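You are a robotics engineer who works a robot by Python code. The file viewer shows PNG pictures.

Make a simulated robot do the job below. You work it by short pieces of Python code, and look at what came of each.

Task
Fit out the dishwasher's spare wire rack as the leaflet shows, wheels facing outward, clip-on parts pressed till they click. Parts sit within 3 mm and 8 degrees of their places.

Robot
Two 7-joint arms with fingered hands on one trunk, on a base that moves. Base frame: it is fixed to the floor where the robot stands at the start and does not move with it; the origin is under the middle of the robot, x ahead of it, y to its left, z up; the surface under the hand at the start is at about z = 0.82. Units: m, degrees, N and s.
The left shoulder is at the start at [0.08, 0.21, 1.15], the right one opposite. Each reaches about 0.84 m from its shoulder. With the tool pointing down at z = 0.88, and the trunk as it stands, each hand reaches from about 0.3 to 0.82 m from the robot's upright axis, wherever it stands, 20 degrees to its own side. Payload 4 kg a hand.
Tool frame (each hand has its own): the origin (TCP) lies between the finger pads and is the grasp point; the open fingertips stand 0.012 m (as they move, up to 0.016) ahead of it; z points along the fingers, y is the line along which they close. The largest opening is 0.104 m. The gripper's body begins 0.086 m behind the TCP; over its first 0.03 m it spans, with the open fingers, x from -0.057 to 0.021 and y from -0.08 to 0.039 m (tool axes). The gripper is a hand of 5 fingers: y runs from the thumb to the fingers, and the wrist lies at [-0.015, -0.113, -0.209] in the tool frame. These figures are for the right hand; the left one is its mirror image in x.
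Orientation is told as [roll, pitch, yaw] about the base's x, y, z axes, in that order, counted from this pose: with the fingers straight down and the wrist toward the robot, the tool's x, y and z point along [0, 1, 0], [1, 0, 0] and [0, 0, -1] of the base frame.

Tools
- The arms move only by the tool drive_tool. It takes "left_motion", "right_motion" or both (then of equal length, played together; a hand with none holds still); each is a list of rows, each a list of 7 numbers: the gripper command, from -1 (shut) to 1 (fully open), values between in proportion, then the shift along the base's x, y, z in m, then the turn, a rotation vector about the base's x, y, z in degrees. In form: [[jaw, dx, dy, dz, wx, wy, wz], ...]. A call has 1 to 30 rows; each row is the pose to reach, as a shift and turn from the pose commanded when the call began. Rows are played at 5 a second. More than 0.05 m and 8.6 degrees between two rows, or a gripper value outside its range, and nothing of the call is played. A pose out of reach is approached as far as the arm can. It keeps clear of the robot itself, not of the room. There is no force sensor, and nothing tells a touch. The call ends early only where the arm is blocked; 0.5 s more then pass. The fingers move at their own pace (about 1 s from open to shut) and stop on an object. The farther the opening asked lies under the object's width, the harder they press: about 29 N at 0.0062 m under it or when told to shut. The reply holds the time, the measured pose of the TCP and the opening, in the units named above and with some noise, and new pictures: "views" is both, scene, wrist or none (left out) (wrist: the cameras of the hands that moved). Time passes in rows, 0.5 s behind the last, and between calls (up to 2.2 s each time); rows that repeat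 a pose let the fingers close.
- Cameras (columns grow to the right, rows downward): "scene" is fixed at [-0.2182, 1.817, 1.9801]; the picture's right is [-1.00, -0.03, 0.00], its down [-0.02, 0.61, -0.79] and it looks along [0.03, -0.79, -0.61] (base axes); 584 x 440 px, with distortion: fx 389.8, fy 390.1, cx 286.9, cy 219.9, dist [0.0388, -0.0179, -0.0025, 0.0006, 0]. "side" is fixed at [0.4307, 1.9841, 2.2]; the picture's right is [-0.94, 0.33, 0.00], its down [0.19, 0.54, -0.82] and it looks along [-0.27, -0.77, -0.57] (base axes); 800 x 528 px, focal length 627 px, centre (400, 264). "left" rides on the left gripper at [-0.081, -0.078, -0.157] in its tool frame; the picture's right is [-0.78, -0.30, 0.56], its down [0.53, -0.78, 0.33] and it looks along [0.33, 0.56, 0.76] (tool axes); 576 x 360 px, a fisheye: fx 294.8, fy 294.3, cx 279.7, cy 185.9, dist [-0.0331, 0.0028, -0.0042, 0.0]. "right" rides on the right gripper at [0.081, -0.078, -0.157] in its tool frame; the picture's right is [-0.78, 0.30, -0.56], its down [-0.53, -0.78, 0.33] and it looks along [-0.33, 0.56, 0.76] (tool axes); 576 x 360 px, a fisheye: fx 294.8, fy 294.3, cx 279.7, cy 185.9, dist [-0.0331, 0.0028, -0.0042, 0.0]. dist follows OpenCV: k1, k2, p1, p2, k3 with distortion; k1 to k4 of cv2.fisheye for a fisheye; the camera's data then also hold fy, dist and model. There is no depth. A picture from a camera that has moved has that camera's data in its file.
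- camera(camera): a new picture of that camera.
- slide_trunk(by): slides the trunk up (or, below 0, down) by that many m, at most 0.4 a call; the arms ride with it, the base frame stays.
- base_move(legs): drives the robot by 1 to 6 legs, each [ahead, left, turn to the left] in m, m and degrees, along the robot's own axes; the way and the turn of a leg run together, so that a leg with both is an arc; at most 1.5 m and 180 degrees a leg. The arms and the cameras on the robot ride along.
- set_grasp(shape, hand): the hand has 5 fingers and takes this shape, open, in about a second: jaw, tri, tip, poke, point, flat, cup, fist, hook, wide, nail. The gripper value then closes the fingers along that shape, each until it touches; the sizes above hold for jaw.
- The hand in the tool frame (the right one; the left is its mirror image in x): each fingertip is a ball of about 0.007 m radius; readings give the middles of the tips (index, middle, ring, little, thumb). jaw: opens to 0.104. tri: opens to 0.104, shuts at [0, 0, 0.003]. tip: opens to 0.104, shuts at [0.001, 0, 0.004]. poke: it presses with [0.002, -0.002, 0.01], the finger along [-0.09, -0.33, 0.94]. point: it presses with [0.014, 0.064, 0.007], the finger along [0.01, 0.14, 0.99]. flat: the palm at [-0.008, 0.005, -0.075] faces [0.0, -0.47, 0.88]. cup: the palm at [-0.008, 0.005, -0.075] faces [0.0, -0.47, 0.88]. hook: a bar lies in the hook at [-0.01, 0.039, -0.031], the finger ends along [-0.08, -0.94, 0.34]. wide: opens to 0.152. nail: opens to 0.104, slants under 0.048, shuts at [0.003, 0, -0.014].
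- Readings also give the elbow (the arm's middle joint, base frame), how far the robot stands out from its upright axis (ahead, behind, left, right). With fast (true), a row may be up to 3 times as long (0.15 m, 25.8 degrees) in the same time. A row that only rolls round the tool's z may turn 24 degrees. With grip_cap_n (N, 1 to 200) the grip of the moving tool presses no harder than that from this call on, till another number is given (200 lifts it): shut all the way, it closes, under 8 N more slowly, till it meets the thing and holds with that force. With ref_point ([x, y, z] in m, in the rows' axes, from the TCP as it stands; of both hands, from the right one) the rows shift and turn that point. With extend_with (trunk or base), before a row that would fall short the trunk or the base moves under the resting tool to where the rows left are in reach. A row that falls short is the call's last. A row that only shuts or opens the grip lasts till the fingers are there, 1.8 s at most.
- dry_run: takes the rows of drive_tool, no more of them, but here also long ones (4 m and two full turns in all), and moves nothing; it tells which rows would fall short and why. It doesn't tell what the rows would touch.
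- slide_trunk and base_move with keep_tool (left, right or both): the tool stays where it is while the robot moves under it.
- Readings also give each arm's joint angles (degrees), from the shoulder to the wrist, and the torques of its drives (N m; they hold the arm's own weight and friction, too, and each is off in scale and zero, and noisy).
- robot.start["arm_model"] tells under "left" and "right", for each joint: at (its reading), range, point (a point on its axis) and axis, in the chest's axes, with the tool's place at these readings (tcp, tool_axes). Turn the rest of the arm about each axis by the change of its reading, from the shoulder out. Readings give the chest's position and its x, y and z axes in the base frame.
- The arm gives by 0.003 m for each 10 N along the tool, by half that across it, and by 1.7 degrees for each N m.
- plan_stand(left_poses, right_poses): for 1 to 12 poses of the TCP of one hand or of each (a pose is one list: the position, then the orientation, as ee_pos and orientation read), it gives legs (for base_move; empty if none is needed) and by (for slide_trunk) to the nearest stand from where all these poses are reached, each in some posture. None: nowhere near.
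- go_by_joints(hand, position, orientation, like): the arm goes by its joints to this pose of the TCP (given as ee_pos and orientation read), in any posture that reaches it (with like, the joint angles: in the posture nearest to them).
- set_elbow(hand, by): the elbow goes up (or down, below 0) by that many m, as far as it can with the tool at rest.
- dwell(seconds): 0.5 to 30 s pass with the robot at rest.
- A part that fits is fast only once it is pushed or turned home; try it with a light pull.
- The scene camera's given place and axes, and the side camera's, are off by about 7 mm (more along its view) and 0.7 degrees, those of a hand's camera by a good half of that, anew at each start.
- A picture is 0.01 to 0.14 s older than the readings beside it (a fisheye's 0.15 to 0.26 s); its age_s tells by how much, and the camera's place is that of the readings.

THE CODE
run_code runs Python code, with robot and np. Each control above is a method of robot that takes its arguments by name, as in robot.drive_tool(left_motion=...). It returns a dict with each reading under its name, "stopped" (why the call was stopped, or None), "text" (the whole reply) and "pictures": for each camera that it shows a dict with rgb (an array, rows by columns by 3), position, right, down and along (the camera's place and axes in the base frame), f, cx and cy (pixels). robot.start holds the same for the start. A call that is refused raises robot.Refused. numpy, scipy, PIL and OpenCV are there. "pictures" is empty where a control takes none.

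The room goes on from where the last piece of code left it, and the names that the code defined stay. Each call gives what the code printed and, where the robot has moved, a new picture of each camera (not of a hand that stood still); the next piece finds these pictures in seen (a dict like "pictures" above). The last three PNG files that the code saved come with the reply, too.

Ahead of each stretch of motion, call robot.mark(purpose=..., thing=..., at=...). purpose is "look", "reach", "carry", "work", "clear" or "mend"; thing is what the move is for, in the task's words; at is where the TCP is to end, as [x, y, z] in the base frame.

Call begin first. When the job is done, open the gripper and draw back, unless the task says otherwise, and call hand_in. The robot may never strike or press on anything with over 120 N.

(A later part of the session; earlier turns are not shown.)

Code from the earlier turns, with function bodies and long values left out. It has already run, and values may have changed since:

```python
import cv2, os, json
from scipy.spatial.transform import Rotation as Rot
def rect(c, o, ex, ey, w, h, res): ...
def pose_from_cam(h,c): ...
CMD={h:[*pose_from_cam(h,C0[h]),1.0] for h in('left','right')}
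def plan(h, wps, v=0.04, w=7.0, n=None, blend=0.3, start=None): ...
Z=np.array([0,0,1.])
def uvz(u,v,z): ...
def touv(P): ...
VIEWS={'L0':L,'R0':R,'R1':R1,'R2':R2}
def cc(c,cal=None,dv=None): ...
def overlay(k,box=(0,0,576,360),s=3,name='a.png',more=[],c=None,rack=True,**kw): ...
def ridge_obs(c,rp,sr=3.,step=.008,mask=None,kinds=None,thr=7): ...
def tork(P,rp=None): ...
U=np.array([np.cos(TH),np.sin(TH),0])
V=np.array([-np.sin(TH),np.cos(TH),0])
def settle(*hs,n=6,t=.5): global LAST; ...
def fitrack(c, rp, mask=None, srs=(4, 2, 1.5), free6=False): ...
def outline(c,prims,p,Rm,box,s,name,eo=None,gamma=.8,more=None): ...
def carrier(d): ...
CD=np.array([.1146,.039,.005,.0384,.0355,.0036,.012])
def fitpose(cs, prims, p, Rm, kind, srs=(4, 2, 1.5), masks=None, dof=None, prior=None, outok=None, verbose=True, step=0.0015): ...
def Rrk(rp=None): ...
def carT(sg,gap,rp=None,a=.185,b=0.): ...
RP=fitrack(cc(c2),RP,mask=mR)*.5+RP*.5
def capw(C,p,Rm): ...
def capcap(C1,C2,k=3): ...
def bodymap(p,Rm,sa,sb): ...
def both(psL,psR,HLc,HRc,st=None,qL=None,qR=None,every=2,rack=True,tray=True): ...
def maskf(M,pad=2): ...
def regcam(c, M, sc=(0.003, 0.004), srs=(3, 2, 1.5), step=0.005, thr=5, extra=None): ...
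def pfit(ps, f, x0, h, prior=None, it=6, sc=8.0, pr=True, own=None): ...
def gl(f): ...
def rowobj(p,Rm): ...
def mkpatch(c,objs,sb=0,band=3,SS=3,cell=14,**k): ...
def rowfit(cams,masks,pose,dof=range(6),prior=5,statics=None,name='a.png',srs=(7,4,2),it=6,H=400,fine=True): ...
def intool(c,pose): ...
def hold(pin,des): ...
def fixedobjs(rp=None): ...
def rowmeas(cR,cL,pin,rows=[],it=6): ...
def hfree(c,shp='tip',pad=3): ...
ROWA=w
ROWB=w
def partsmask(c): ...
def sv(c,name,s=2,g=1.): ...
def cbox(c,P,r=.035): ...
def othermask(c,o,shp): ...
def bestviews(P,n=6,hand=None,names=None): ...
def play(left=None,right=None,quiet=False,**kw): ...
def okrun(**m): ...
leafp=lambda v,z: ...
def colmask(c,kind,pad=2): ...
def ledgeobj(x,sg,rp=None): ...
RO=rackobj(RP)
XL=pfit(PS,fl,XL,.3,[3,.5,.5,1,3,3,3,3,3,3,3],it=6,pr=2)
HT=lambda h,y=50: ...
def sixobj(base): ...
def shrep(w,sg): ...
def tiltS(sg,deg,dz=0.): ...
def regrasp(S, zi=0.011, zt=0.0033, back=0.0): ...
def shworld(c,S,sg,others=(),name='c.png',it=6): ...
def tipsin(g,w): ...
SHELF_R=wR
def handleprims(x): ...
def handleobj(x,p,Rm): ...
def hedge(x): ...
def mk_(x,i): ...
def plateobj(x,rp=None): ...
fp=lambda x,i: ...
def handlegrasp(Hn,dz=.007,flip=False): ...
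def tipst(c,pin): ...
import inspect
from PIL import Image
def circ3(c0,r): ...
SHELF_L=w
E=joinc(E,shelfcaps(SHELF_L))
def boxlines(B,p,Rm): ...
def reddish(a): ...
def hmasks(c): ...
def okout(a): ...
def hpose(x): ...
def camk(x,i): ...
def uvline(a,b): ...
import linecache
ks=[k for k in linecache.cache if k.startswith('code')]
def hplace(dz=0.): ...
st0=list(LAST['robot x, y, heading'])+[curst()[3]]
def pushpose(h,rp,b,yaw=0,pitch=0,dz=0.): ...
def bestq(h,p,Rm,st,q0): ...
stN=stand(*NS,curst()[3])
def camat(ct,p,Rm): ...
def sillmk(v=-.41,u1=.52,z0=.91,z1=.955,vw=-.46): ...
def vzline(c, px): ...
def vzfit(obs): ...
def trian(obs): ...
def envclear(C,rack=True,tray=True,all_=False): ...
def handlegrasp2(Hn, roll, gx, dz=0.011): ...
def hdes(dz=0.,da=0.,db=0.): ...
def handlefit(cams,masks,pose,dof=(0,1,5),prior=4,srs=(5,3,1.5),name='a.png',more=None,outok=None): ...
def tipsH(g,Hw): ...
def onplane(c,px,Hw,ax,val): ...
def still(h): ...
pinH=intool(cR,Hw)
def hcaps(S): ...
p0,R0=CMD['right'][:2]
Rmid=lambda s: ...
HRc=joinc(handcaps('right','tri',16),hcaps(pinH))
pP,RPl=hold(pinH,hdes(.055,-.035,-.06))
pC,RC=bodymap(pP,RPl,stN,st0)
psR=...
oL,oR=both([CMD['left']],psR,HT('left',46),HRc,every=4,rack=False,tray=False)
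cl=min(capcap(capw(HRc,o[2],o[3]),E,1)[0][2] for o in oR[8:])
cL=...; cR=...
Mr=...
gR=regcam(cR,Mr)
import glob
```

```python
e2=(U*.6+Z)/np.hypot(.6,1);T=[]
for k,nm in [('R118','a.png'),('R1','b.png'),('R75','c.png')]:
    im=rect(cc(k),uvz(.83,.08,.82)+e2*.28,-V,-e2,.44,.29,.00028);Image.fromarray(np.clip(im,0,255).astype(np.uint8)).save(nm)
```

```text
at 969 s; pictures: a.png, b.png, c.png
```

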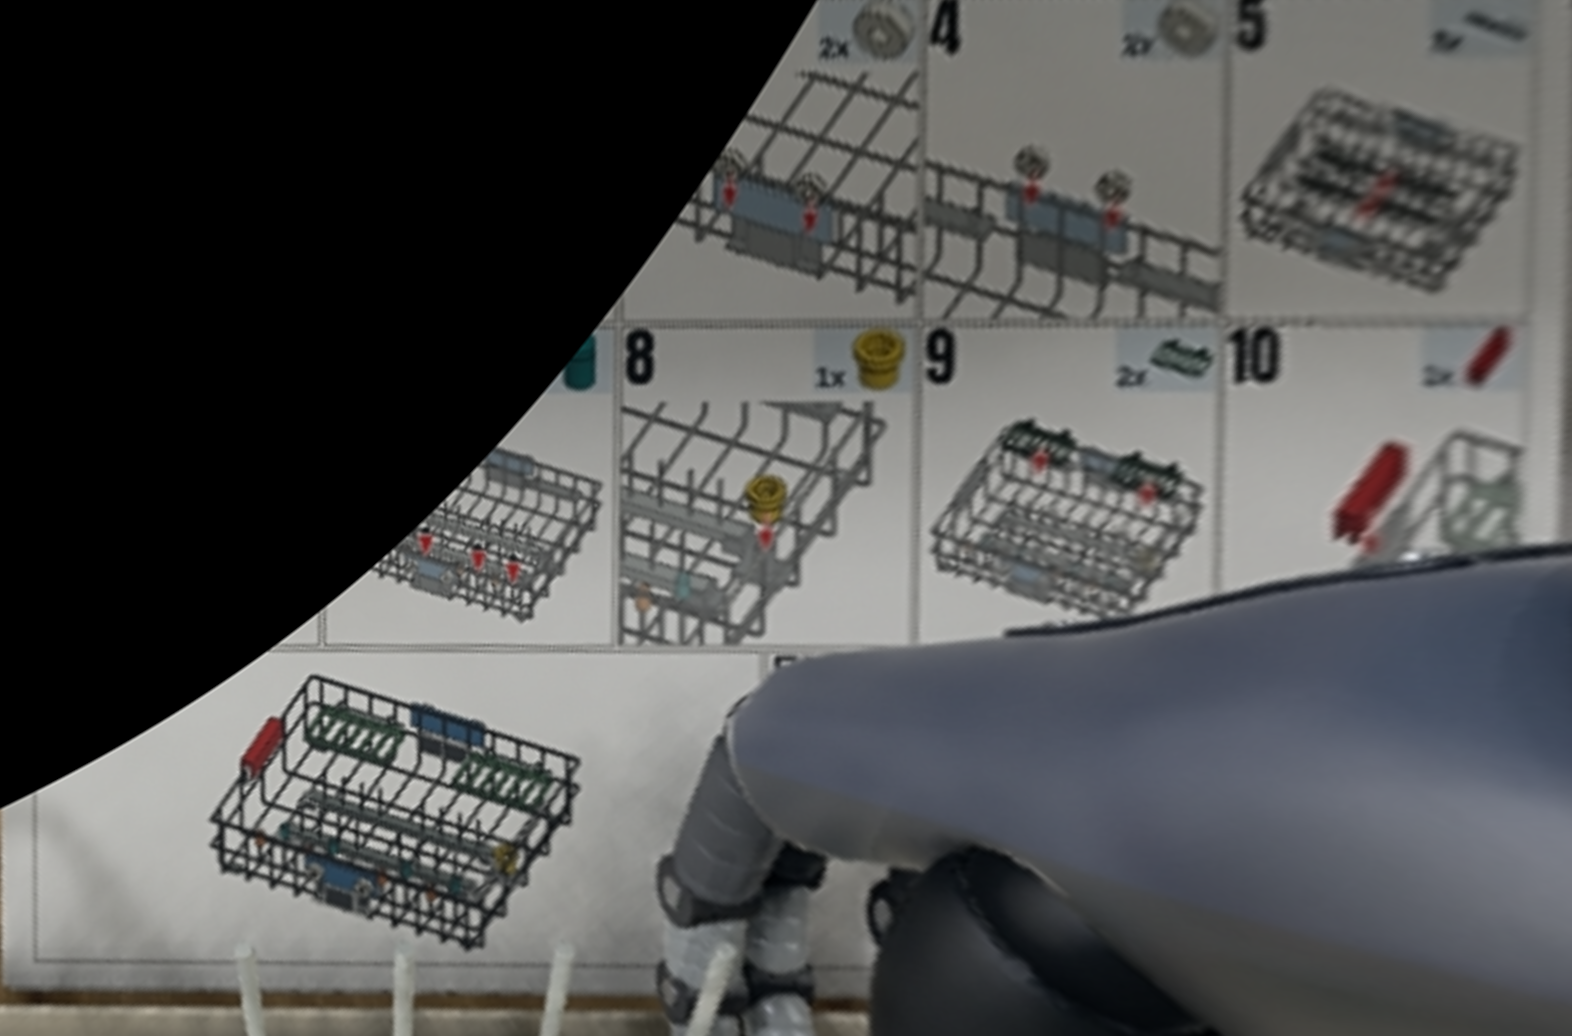

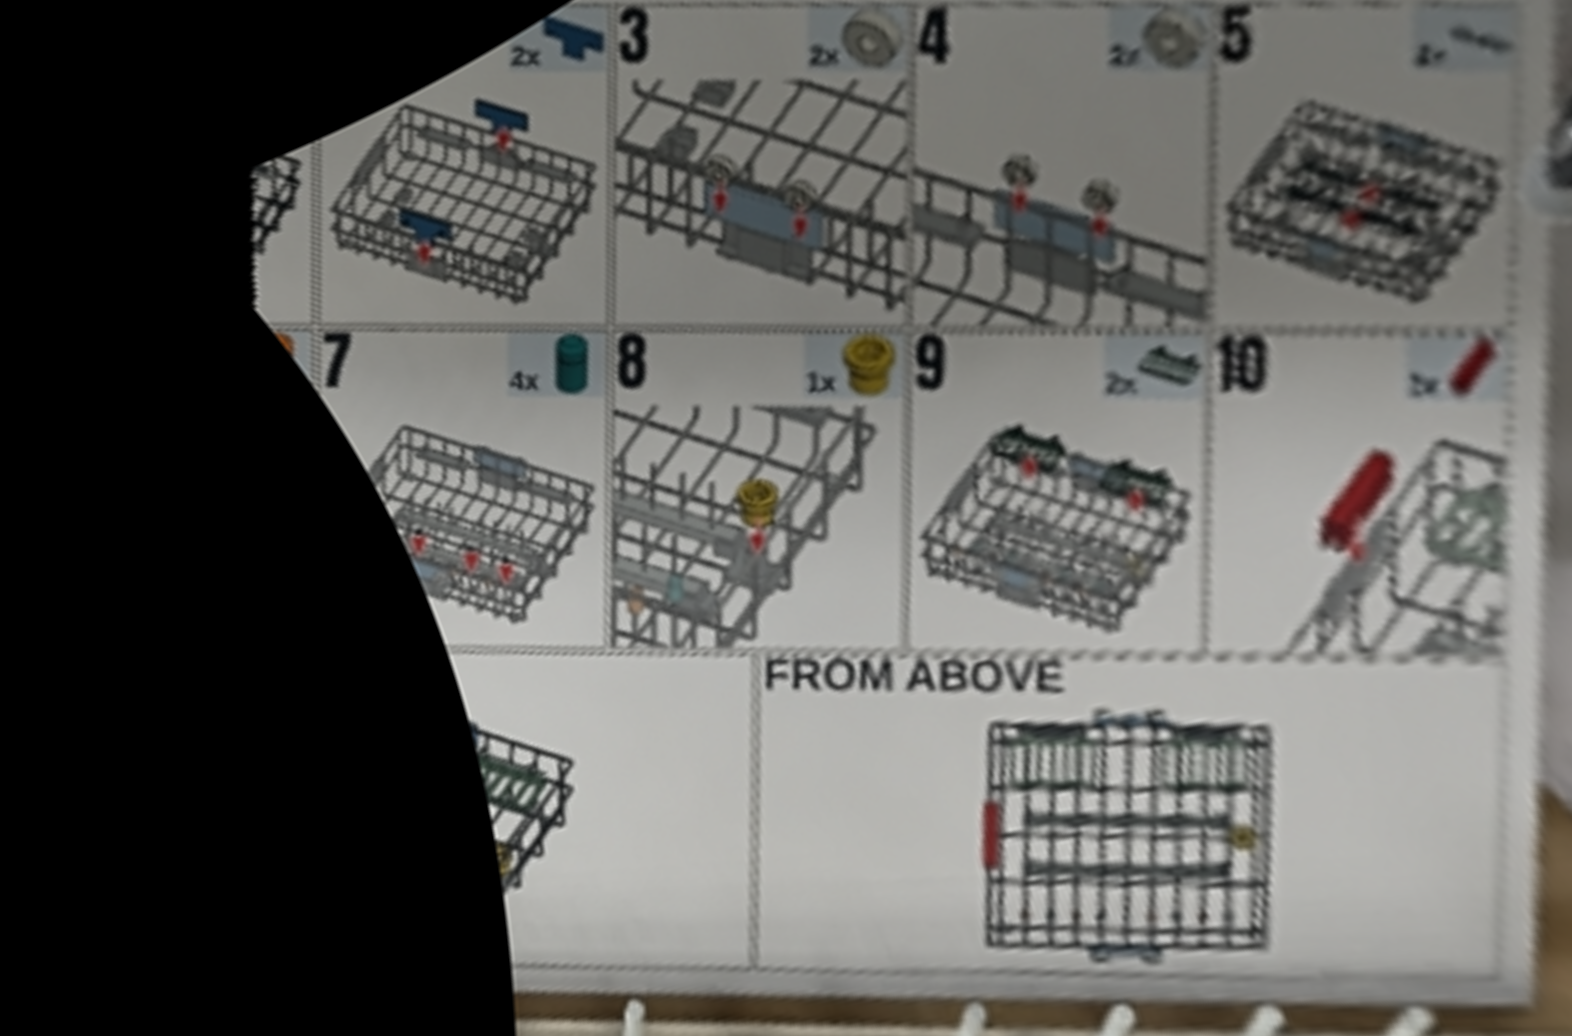

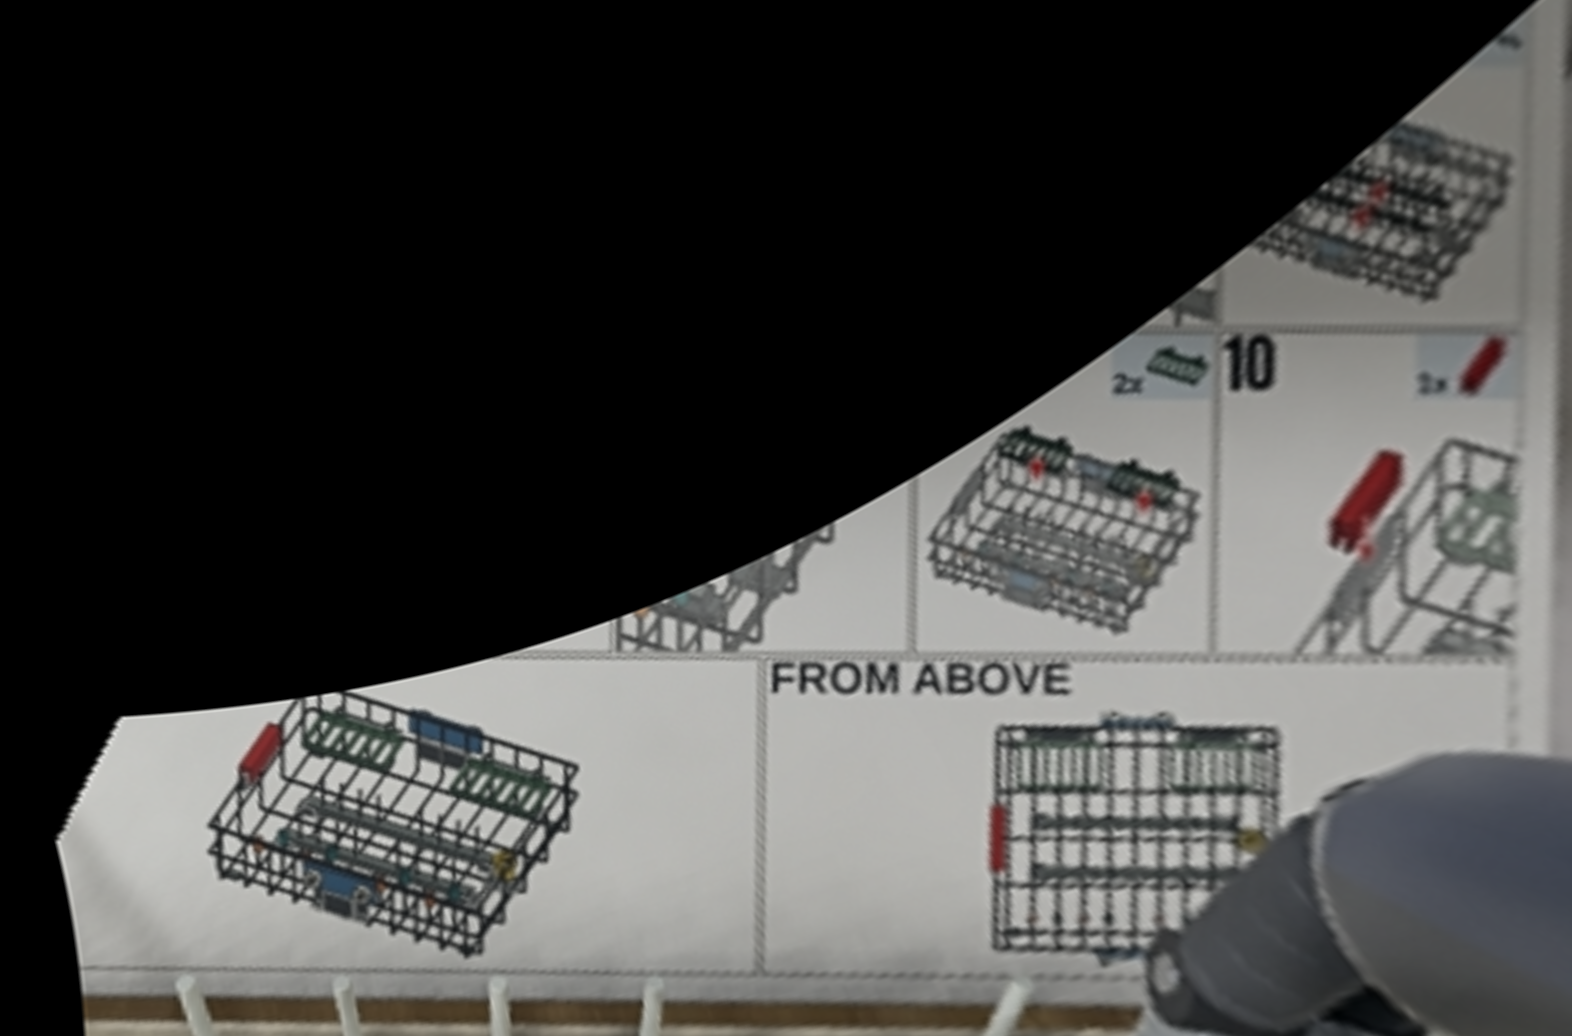

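```python
for k,v in VIEWS.items():
    if k[0]=='R' and 100<=int(k[1:])<=135 and 'read' in v and v.get('cmd') is not None:
        t=tork(v['read'][0])*1e3
        if abs(t[1])<200 and t[2]<60: print(k,t.round(1),'cmd-read z',round((v['cmd'][0][2]-v['read'][0][2])*1e3,1))
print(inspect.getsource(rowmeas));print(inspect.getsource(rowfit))
print(tork(ROWA[0])*1e3,tork(ROWB[0])*1e3)
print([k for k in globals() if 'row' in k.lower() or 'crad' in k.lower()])
```

```text
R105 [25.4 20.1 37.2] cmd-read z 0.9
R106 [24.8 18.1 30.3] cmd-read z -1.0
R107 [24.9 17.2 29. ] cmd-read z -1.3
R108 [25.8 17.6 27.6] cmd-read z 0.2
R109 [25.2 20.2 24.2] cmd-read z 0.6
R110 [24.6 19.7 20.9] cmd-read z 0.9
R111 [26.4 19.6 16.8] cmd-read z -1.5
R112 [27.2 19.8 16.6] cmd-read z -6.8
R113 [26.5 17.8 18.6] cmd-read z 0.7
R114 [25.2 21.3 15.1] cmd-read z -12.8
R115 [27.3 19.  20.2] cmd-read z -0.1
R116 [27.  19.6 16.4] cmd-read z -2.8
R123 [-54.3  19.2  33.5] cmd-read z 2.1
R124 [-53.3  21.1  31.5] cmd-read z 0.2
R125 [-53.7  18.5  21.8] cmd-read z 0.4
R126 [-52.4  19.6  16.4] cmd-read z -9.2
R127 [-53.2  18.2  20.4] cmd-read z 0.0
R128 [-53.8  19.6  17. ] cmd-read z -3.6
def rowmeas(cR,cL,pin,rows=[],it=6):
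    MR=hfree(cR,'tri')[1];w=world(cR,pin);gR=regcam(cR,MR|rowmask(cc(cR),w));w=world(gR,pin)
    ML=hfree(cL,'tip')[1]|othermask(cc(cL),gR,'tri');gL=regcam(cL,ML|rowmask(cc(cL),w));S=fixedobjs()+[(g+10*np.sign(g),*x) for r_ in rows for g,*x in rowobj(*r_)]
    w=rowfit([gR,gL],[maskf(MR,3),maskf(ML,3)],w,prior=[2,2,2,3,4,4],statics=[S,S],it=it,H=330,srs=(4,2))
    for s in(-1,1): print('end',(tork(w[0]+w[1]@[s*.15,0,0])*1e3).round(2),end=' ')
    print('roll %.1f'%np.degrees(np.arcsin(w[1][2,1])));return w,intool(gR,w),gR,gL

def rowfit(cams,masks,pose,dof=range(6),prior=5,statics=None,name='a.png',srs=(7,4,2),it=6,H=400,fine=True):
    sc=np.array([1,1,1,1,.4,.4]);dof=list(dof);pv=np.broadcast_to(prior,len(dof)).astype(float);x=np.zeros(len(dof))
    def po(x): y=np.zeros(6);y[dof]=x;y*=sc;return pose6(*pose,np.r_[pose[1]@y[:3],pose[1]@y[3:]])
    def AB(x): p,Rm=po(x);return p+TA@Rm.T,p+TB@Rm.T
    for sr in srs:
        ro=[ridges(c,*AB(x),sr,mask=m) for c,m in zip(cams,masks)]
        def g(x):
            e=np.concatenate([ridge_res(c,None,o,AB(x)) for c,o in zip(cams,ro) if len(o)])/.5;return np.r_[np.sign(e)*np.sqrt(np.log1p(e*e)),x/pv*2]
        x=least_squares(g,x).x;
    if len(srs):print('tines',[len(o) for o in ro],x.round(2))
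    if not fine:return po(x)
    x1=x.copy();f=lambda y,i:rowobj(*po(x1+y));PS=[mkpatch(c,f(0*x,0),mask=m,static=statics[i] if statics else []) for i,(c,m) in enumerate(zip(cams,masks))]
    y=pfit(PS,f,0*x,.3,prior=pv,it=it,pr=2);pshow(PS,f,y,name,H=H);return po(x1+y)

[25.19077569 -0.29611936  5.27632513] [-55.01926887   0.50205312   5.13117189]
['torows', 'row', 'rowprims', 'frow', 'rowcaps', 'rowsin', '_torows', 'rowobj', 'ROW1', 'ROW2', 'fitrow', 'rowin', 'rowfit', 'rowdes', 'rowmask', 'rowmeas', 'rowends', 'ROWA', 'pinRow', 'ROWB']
at 969 s; pictures: none, as the robot has not moved
```

```python
order=list(VIEWS)
import io,contextlib
def quietly(f,*a,**k):
    with contextlib.redirect_stdout(io.StringIO()) as s: o=f(*a,**k)
    return o,s.getvalue()
res={}
for k,row_,oth in[('R111',ROWA,[]),('R112',ROWA,[]),('R114',ROWA,[]),('R115',ROWA,[]),('R116',ROWA,[]),('R126',ROWB,[ROWA]),('R127',ROWB,[ROWA]),('R128',ROWB,[ROWA])]:
    kl=order[order.index(k)+1];c1,c2=VIEWS[k],VIEWS[kl]
    w0=(row_[0]+Z*(.003 if k in('R115','R127') else 0),row_[1])
    try:
        o,s=quietly(rowmeas,c1,c2,intool(c1,w0),rows=oth);res[k]=o;print(k,kl,s.strip().split('\n')[-1])
    except Exception as e: print(k,kl,repr(e))
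```

```text
R111 L102 end [ 25.31 150.56   5.09] end [  25.39 -149.44    5.38] roll -0.1
R112 L103 end [ 25.38 150.63   5.09] end [  25.29 -149.37    5.21] roll -0.0
R114 L105 end [ 24.99 149.95   5.04] end [  25.26 -150.05    5.66] roll -0.0
R115 L106 end [ 24.75 149.34   9.15] end [  25.79 -150.64    5.88] roll -0.0
R116 L107 end [ 24.93 149.68   5.08] end [  25.36 -150.32    5.61] roll 0.0
R126 L112 end [-55.06 150.02   5.21] end [ -54.98 -149.98    4.99] roll -0.0
R127 L113 end [-54.45 149.02   8.2 ] end [ -55.37 -150.97    9.57] roll 0.6
R128 L114 end [-55.05 150.52   5.31] end [ -55.   -149.48    4.82] roll 0.0
at 969 s; pictures: a.png
```

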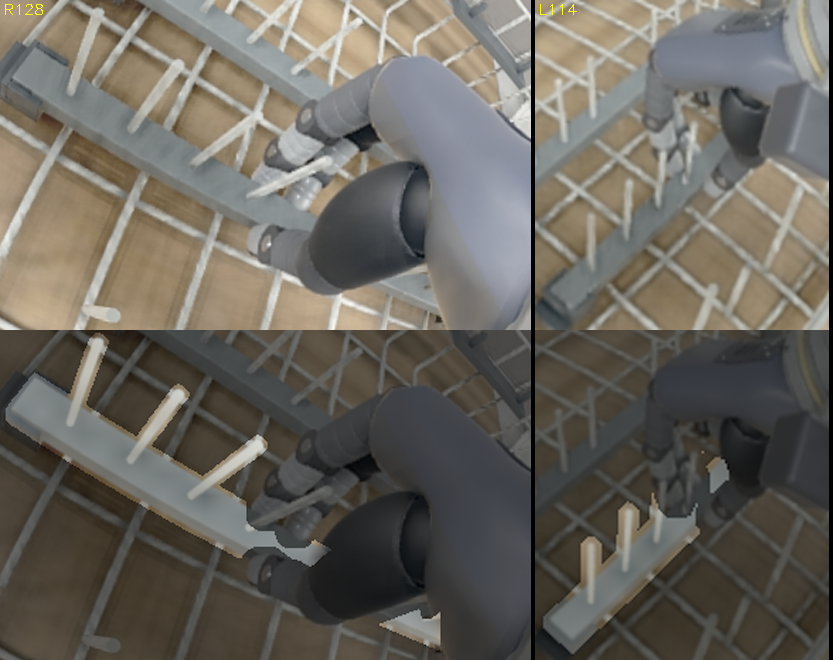

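```python
ML=hfree(cL,'tip')[1]|othermask(cc(cL),cR,'tri')
gL=regcam(cL,ML|partsmask(cc(cL))|colmask(cL,'yellow')|colmask(cL,'green')|colmask(cL,'red'))
MR=hfree(cR,'tri')[1]|colmask(cR,'red')|othermask(cc(cR),cL,'tip')
for row_,oth in((ROWA,ROWB),(ROWB,ROWA)):
    S=fixedobjs()+[(g+10*np.sign(g),*x) for g,*x in rowobj(*oth)]
    w=rowfit([gR,gL],[maskf(MR,3),maskf(ML,3)],row_,prior=[2,2,2,3,4,4],statics=[S,S],it=5,H=330,srs=(4,2))
    print([(tork(w[0]+w[1]@[s*.15,0,0])*1e3).round(2) for s in(-1,1)])
sv(cL,'b.png',3,.8)
```

```text
fitrack n 420 med 0.12 uvz [0.6465 0.347  0.8302] yaw -8.34 []
reg L187 710 shift(a,b,z) [-0.2  0.2 -1.7] [-0.13 -0.07  0.1 ]
tines [50, 57] [-0.06 -0.26  0.   -0.13 -0.05  0.35]
pfit it 1 rms 9.0 x [-0.08, 0.21, 0.41, 0.17, 0.2, -0.12] sd [0.03, 0.04, 0.06, 0.04, 0.06, 0.03]
[array([ 24.6 , 149.84,   5.67]), array([  25.68, -150.15,    5.71])]
tines [7, 51] [-0.6   0.09  0.   -0.01  0.07 -0.64]
pfit it 4 rms 9.0 x [0.09, -0.27, 0.63, -0.03, 0.07, 0.47] sd [0.03, 0.03, 0.07, 0.04, 0.09, 0.03]
[array([-55.03, 151.01,   6.1 ]), array([ -55.37, -148.99,    5.44])]
at 969 s; pictures: a.png, b.png
```

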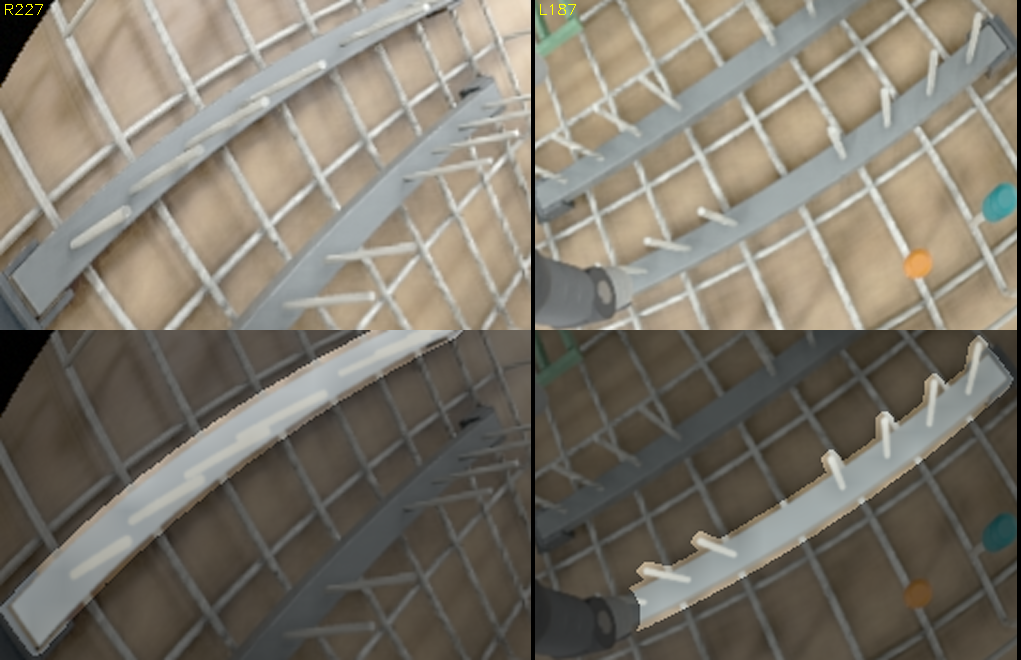

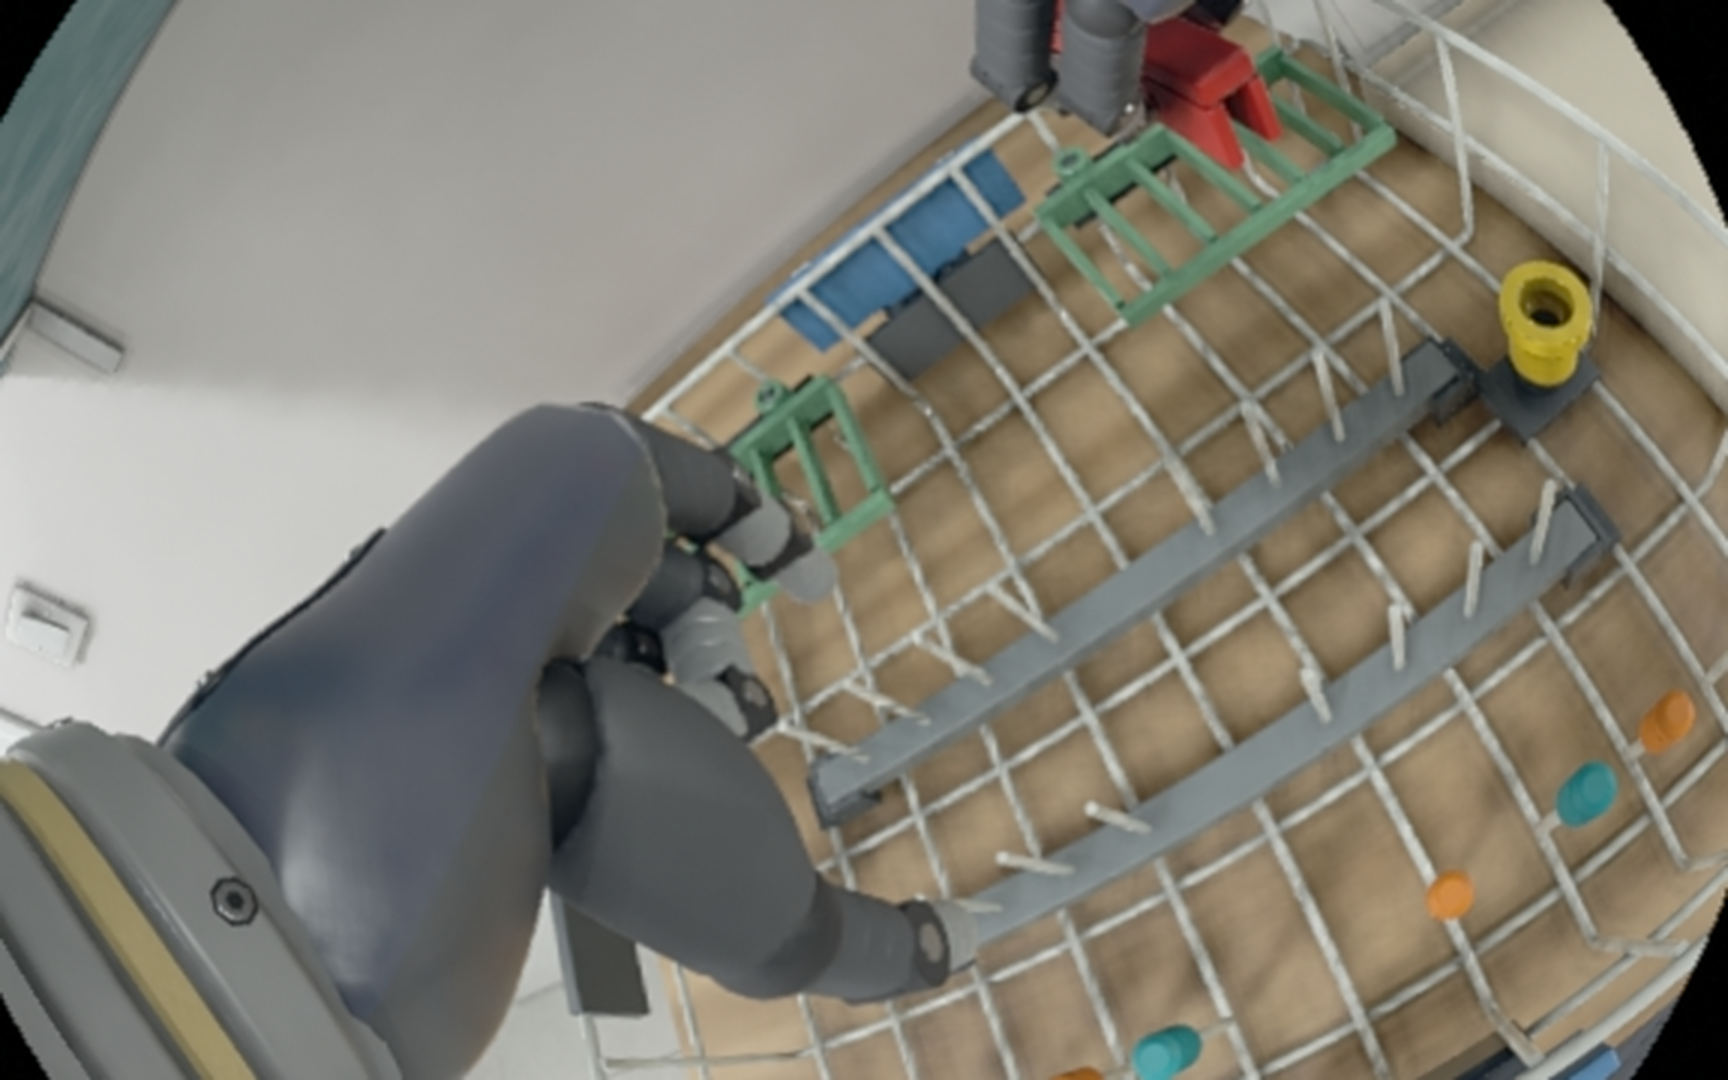

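```python
for k in('R126','R128'):
    w_,pin_,g1,g2=res[k];c1=VIEWS[k];c2=VIEWS[order[order.index(k)+1]]
    M1=hfree(c1,'tri')[1];M2=hfree(c2,'tip')[1]|othermask(cc(c2),g1,'tri');S=fixedobjs()+[(g+10*np.sign(g),*x) for g,*x in rowobj(*w_)]
    w,s=quietly(rowfit,[g1,g2],[maskf(M1,3),maskf(M2,3)],ROWA,prior=[2,2,2,3,4,4],statics=[S,S],it=5,H=330,srs=(4,2))
    print(k,'row A unloaded',[(tork(w[0]+w[1]@[s*.15,0,0])*1e3).round(2) for s in(-1,1)])
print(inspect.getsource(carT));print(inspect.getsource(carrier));print(CD)
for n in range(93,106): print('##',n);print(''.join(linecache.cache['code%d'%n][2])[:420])
```

```text
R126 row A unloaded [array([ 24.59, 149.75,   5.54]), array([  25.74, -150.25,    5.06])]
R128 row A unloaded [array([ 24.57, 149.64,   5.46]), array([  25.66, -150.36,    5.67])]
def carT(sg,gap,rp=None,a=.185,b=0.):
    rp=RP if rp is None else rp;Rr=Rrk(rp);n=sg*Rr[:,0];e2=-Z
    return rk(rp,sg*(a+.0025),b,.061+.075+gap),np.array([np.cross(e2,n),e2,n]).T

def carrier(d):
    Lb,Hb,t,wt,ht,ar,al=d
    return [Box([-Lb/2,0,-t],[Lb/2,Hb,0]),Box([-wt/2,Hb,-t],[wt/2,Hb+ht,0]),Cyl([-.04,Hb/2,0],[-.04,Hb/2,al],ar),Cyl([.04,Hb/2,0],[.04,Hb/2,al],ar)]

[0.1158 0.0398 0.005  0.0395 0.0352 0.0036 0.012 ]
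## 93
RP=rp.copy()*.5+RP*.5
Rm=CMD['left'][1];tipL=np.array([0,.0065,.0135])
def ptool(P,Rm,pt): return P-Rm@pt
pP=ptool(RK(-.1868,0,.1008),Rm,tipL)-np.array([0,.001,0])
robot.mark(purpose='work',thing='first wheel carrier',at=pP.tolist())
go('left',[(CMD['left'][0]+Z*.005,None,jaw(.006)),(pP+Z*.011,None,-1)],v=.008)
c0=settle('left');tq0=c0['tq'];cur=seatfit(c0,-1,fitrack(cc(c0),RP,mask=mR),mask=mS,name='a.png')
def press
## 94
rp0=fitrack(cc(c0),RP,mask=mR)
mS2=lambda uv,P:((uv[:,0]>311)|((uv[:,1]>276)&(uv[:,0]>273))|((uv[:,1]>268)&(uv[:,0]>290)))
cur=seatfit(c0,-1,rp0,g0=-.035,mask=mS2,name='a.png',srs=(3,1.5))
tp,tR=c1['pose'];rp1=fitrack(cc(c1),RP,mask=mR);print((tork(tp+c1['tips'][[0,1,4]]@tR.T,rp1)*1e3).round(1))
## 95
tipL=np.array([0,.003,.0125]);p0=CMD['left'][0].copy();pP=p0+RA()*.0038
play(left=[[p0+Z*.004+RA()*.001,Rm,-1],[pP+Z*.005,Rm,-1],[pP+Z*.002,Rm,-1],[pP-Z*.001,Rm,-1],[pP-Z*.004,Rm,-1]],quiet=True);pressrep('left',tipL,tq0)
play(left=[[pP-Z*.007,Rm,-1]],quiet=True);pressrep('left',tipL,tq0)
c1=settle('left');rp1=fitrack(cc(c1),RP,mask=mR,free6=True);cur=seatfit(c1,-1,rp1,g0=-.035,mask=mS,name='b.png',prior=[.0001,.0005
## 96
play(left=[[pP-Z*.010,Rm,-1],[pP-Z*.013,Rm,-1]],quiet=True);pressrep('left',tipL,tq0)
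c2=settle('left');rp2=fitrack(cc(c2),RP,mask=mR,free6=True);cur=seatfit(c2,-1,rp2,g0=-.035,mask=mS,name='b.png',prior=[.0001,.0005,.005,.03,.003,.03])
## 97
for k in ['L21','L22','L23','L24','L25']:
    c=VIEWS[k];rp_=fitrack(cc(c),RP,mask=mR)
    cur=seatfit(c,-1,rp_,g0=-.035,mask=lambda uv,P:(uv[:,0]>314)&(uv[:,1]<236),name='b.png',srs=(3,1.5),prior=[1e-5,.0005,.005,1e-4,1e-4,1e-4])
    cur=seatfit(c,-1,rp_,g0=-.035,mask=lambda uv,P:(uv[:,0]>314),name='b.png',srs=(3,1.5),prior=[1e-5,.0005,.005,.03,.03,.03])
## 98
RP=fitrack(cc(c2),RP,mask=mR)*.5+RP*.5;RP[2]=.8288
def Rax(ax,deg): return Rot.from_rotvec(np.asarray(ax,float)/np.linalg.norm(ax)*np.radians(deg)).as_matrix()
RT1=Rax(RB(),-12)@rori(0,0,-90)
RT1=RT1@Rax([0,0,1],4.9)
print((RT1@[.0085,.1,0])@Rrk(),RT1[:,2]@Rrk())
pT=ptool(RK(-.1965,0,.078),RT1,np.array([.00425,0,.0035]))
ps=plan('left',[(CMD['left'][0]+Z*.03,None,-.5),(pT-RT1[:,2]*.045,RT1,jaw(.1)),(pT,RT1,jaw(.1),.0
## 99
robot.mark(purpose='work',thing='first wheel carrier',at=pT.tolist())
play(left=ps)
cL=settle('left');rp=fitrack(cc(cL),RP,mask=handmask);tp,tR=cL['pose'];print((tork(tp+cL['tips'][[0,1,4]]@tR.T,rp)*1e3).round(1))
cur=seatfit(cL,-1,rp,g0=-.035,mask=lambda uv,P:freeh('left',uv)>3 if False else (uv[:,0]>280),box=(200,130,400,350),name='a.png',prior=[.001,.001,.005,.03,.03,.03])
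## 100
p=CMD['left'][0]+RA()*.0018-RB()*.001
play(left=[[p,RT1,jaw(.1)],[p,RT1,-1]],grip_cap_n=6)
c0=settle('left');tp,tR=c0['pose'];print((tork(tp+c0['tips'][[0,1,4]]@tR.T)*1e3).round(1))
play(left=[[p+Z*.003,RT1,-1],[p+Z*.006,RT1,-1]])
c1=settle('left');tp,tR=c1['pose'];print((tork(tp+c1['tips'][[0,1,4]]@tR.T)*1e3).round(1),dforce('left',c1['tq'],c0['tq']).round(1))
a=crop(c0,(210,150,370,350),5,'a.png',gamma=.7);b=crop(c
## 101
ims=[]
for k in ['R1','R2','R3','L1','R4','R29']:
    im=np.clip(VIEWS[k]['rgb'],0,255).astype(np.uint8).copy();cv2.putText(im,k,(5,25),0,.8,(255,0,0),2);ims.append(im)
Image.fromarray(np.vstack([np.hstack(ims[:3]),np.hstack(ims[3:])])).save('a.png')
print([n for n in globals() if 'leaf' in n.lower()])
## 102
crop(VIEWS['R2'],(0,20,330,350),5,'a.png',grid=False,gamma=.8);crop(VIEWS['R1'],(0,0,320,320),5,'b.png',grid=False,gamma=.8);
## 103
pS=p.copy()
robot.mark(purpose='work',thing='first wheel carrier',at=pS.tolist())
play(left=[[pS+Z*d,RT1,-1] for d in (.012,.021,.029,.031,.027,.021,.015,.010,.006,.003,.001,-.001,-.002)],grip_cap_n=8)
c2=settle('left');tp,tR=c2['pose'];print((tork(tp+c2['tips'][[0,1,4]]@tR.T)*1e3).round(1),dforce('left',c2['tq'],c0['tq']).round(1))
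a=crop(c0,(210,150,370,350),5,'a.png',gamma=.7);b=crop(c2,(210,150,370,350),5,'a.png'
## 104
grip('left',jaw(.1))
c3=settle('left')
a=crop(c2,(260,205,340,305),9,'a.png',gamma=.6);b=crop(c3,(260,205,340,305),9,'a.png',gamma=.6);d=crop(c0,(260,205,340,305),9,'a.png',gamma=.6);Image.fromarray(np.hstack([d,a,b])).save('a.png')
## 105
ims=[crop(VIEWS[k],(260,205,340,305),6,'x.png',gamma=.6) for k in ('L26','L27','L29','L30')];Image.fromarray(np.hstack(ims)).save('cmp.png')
at 969 s; pictures: a.png
```

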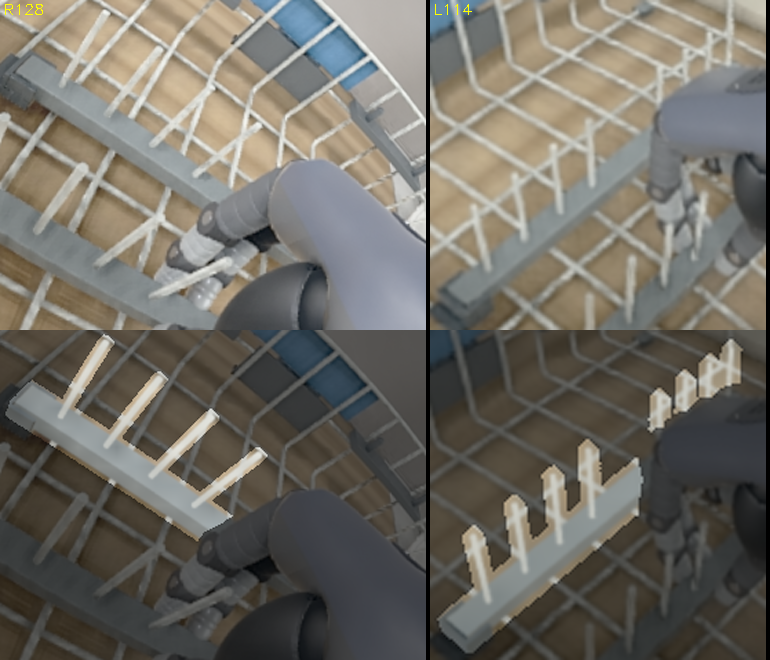

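```python
for k in order:
    v=VIEWS[k]
    if k[0]=='L' and 20<=int(k[1:])<=60:
        p,Rm=pose_from_cam('left',v);print(k,(tork(p)*1e3).round(1),'cmd-act z',round((v['cmd'][0][2]-p[2])*1e3,1),'jaw',round(v['cmd'][2],2),'tips' in v)
```

```text
L20 [-169.6    6.6  120.5] cmd-act z 0.2 jaw -1 True
L21 [-169.6    6.5  120.6] cmd-act z 0.1 jaw -0.79 True
L22 [-180.8    4.2  124.2] cmd-act z 0.2 jaw -1.0 True
L23 [-179.6    5.6  111.4] cmd-act z 1.9 jaw -1.0 True
L24 [-175.3    4.4  112.7] cmd-act z -6.3 jaw -1 True
L25 [-174.6    4.6  111.4] cmd-act z -11.1 jaw -1 True
L26 [-187.1    8.6   79.9] cmd-act z 0.6 jaw 0.92 True
L27 [-186.     6.5   80. ] cmd-act z 0.5 jaw -1 True
L28 [-185.6    6.3   84.3] cmd-act z 2.3 jaw -1 True
L29 [-184.9    7.7   77.8] cmd-act z 0.7 jaw -1 True
L30 [-185.4    5.7   78.5] cmd-act z 0.1 jaw 0.92 True
L31 [-182.8    7.9  113.5] cmd-act z 0.9 jaw -1.0 True
L32 [-182.8    7.9  113.5] cmd-act z 0.9 jaw -1.0 True
L33 [-179.8    7.3  112.1] cmd-act z -0.2 jaw -1 True
L34 [-180.3    8.1  110.4] cmd-act z -1.0 jaw -1 True
L35 [-180.8    7.4  109. ] cmd-act z -1.5 jaw -1 False
L36 [-179.3    7.8  108. ] cmd-act z -2.5 jaw -1 False
L37 [-181.2    5.5  105.9] cmd-act z -3.5 jaw -1 False
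L38 [-181.4    4.7  105.5] cmd-act z -7.1 jaw -1 False
L39 [-178.2    8.3  117.4] cmd-act z 0.7 jaw -0.15 True
L40 [-176.9    6.   111.6] cmd-act z -7.6 jaw -0.15 False
L41 [-178.5    7.1  110.3] cmd-act z -14.3 jaw -0.15 False
L42 [-186.9    3.5   81.2] cmd-act z 0.3 jaw -1 True
L43 [-185.8    4.3   81. ] cmd-act z 2.0 jaw -1 False
L44 [-186.8    5.    82.3] cmd-act z 2.3 jaw -1 False
L45 [-186.5    4.8   84.8] cmd-act z 1.3 jaw -1 False
L46 [-186.6    4.8   84.8] cmd-act z 1.3 jaw -1 True
L47 [-186.3    6.9   86.4] cmd-act z 1.1 jaw -1 False
L48 [-186.2    5.8   88.1] cmd-act z 1.0 jaw -1 False
L49 [-186.3    5.9   88.5] cmd-act z 2.1 jaw -1 False
L50 [-196.1    6.   130.7] cmd-act z 1.7 jaw 0.92 True
L51 [ -65.4 -313.1  200.9] cmd-act z -0.2 jaw -0.35 True
L52 [ -62.6 -349.7  166.2] cmd-act z 1.6 jaw -1 True
L53 [201.   -5.9 149.5] cmd-act z -0.5 jaw -1.0 True
L54 [198.8  -5.6 135.3] cmd-act z 0.9 jaw -1.0 True
L55 [199.1  -4.3 121.1] cmd-act z 2.0 jaw -1 True
L56 [199.   -4.3 121.2] cmd-act z 1.9 jaw -0.75 True
L57 [190.3  -6.  111. ] cmd-act z -10.4 jaw -0.75 False
L58 [193.2  11.4 101. ] cmd-act z 1.1 jaw -0.46 True
L59 [195.7  11.6  96.8] cmd-act z 2.3 jaw -1 True
L60 [196.9  13.6  96.6] cmd-act z 2.5 jaw -1 True
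at 969 s; pictures: none, as the robot has not moved
```

```python
def carz(k,sg,g0=-.0355,show=None):
    c=VIEWS[k]
    if 'pose' not in c: c['pose']=pose_from_cam(c['hand'],c)
    if 'tips' not in c: c['tips']=VIEWS[[x for x in order[:order.index(k)] if x[0]==k[0] and 'tips' in VIEWS[x]][-1]]['tips']
    M=hfree(c,'tri')[1]|hfree(c,'tip')[1]
    r2,_=quietly(fitrack,cc(c),RP,mask=maskf(M),srs=(8,4,2))
    c2=dict(c);g,s=quietly(regcam,c,M|colmask(c,'blue'))
    p0,R0=carT(sg,g0,RP);B=np.zeros((6,6));Rr=Rrk();B[:3,:3]=Rr;B[3:,3:]=Rr
    bar=[carrier(CD)[0]];m=R0@[0,.04,0];pr_=[(x[0],x[1]-[0,.04,0],x[2]-[0,.04,0],*x[3:]) for x in bar]
    p,Rm,Eo=fitpose([g],pr_,p0+m,R0,'blue',srs=(5,3,1.5),masks=[maskf(M,2)],dof=B,prior=[.0002,.0007,.004,.01,.01,.005],verbose=False)
    b,s_=cbox(g,p0+m*.5,.07);t=outline(g,pr_,p,Rm,b,s_*.6,'x.png',Eo[0],gamma=.7)[:480,:480];t=np.ascontiguousarray(np.pad(t,((0,480-t.shape[0]),(0,480-t.shape[1]),(0,0))));cv2.putText(t,k,(5,470),0,.7,(255,0,255),2)
    print(k,len(Eo[0][0]),'reg',(g['x'][:3]@Rr*1e3).round(1),'bar bottom mid',(tork(p)*1e3).round(2),'rot',(Rot.from_matrix(Rm@R0.T).as_rotvec(degrees=True)@Rr).round(1));return t
T=[carz(k,-1) for k in('L27','L28','L30','L41','L42','L45','L49','L50')]
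Image.fromarray(np.vstack([np.hstack(T[:4]),np.hstack(T[4:])])).save('a.png')
```

```text
L27 11 reg [-1.7 -3.9 -2.2] bar bottom mid [-187.5    -0.     60.19] rot [-0.3 -0.   0.1]
L28 54 reg [-2.4 -5.5 -1.7] bar bottom mid [-187.49    2.32   70.83] rot [-1.8 -7.8 -1.3]
L30 12 reg [-1.5 -2.7 -1.5] bar bottom mid [-187.5    -0.     60.42] rot [-0.4 -0.   0.1]
L41 1 reg [ 1.9 -6.2 -8.1] bar bottom mid [-187.49    0.     72.81] rot [ 0.  0. -0.]
L42 52 reg [-14.   -4.2  -1.4] bar bottom mid [-187.53   -0.84   56.77] rot [ 0.3 21.8  6.8]
L45 13 reg [-3.  -2.4 -2.1] bar bottom mid [-187.49    0.01   64.95] rot [-10.7   0.    0. ]
L49 30 reg [-4.2 -4.  -0.5] bar bottom mid [-180.78    0.     59.87] rot [-0.4 -0.1  0.1]
L50 13 reg [ 1.8 -5.4 -2.3] bar bottom mid [-187.51   -0.11   57.64] rot [-4.6 -0.  -0. ]
at 969 s; pictures: x.png, a.png
```

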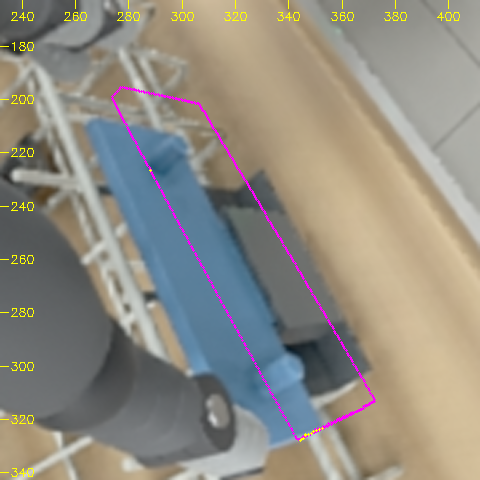

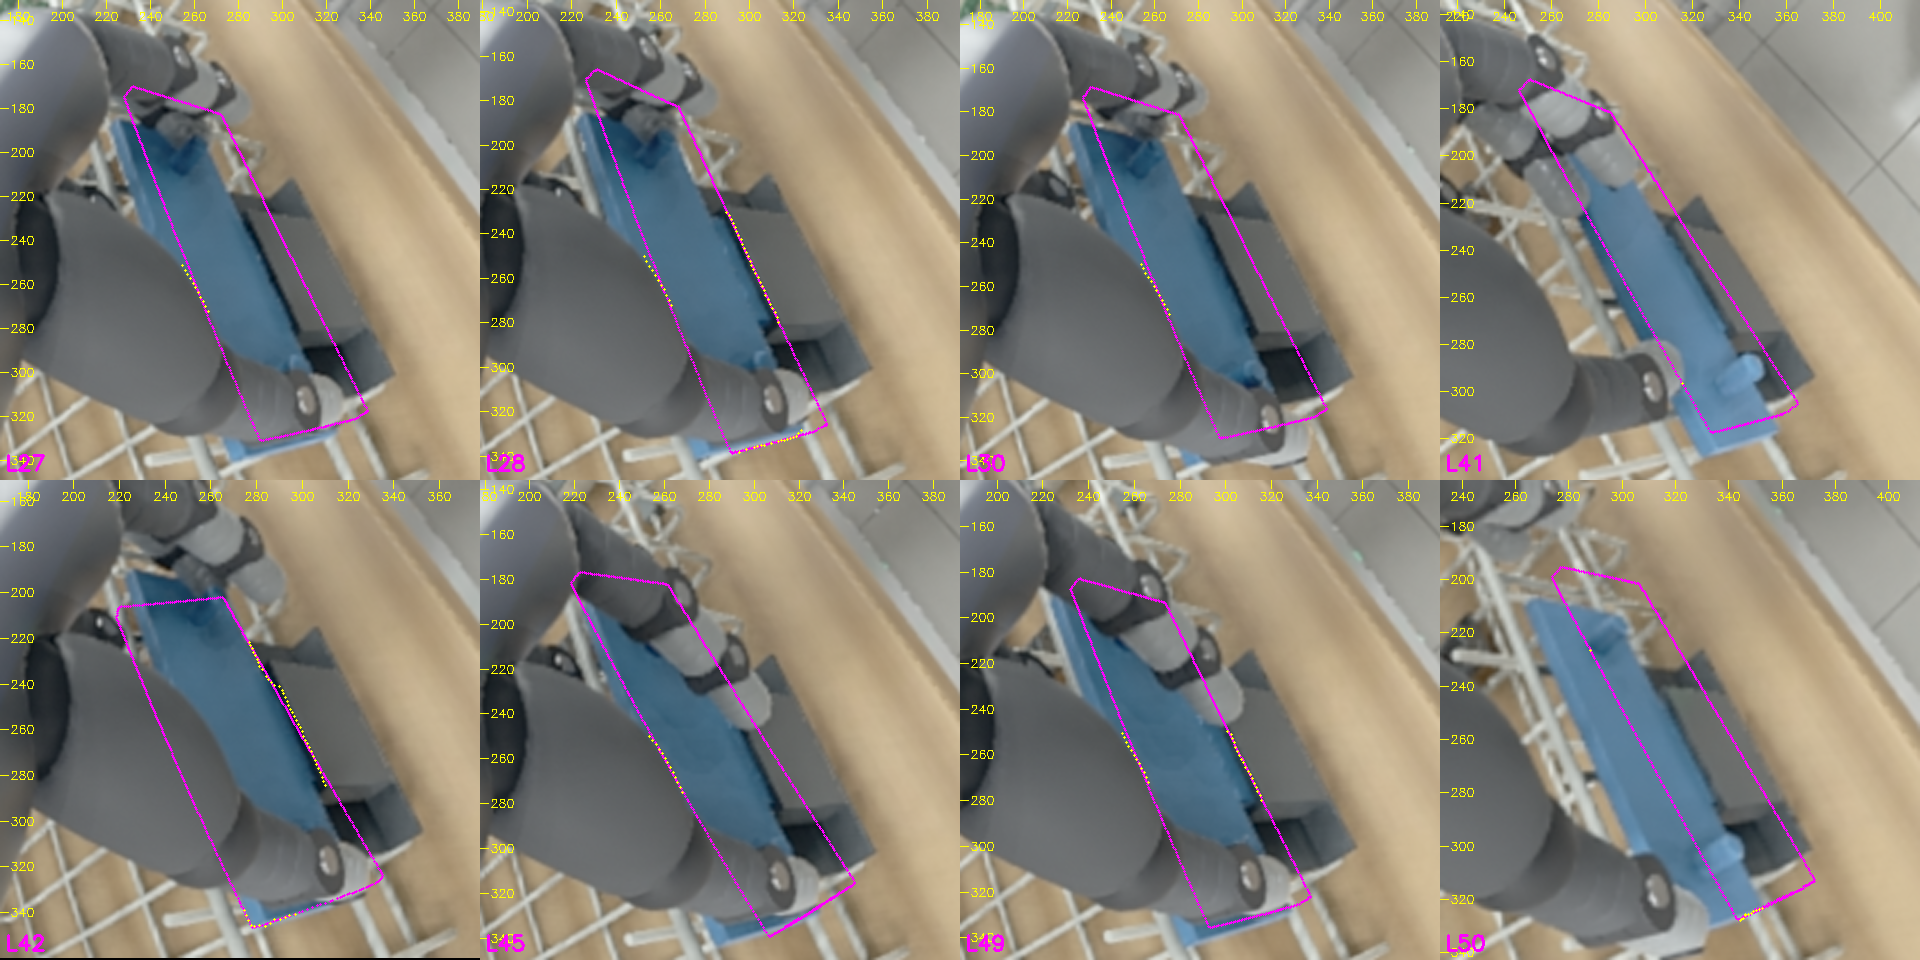

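```python
c=VIEWS['L50'];M=hfree(c,'tri')[1]|colmask(c,'blue');best_=[]
for da in(0,.006,.012,.018):
  for db in(-.004,.003,.01):
    for dy in(-.02,0,.02):
        r0=RP.copy();r0[:3]+=Rrk()@[da,db,0];r0[3]+=dy
        ro=ridge_obs(cc(c),r0,2.5,mask=maskf(M));best_.append((len(ro),da,db,dy,r0))
best_.sort(key=lambda x:-x[0]);print([b[:4] for b in best_[:5]])
for b in best_[:3]: rp50=fitrack(cc(c),b[4],mask=maskf(M))
rp50=fitrack(cc(c),best_[0][4],mask=maskf(M));rp50[2]=RP[2]
overlay('L50',s=2,name='b.png',c=cc(c)) if False else None
RPsave=RP.copy()
try:
    RP[:]=rp50
    T=[carz(k,-1) for k in('L27','L28','L30','L41','L42','L45','L49','L50')]
finally: RP[:]=RPsave
Image.fromarray(np.vstack([np.hstack(T[:4]),np.hstack(T[4:])])).save('a.png')
```

```text
[(76, 0.012, 0.003, -0.02), (67, 0, 0.003, -0.02), (67, 0.012, -0.004, 0), (67, 0.018, -0.004, -0.02), (66, 0.006, 0.003, -0.02)]
fitrack n 98 med 0.11 uvz [0.6616 0.3463 0.8298] yaw -10.00 []
fitrack n 69 med 0.12 uvz [0.6499 0.3473 0.8301] yaw -10.00 []
fitrack n 98 med 0.11 uvz [0.6616 0.3463 0.8298] yaw -10.00 []
fitrack n 98 med 0.11 uvz [0.6616 0.3463 0.8298] yaw -10.00 []
L27 78 reg [ 0.2  0.1 -0.5] bar bottom mid [-187.53    0.89   55.71] rot [ 4.4 14.2  8.7]
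L28 50 reg [ 0.2 -0.4 -0. ] bar bottom mid [-187.51   -0.46   64.63] rot [2.  2.7 1.9]
L30 50 reg [ 0.1  0.6 -0.9] bar bottom mid [-187.5    -0.95   60.03] rot [-0.6 -0.1  0.2]
L41 126 reg [ 0.5 -1.2  0.8] bar bottom mid [-187.52   -0.81   59.02] rot [-0.3  1.4 -0.9]
L42 35 reg [ 0.7  0.3 -1. ] bar bottom mid [-187.51   -1.41   60.55] rot [-0.4  2.  -0. ]
L45 28 reg [ 0.5  0.7 -1. ] bar bottom mid [-187.5    -3.21   62.57] rot [-4.9  6.2 -0. ]
L49 50 reg [ 0.9 -0.1 -0.3] bar bottom mid [-187.53   -0.22   55.93] rot [0.1 0.3 1.5]
L50 172 reg [-0.1 -0.3 -0.8] bar bottom mid [-187.44   -0.46   59.96] rot [0.3 1.2 0.4]
at 969 s; pictures: x.png, a.png
```

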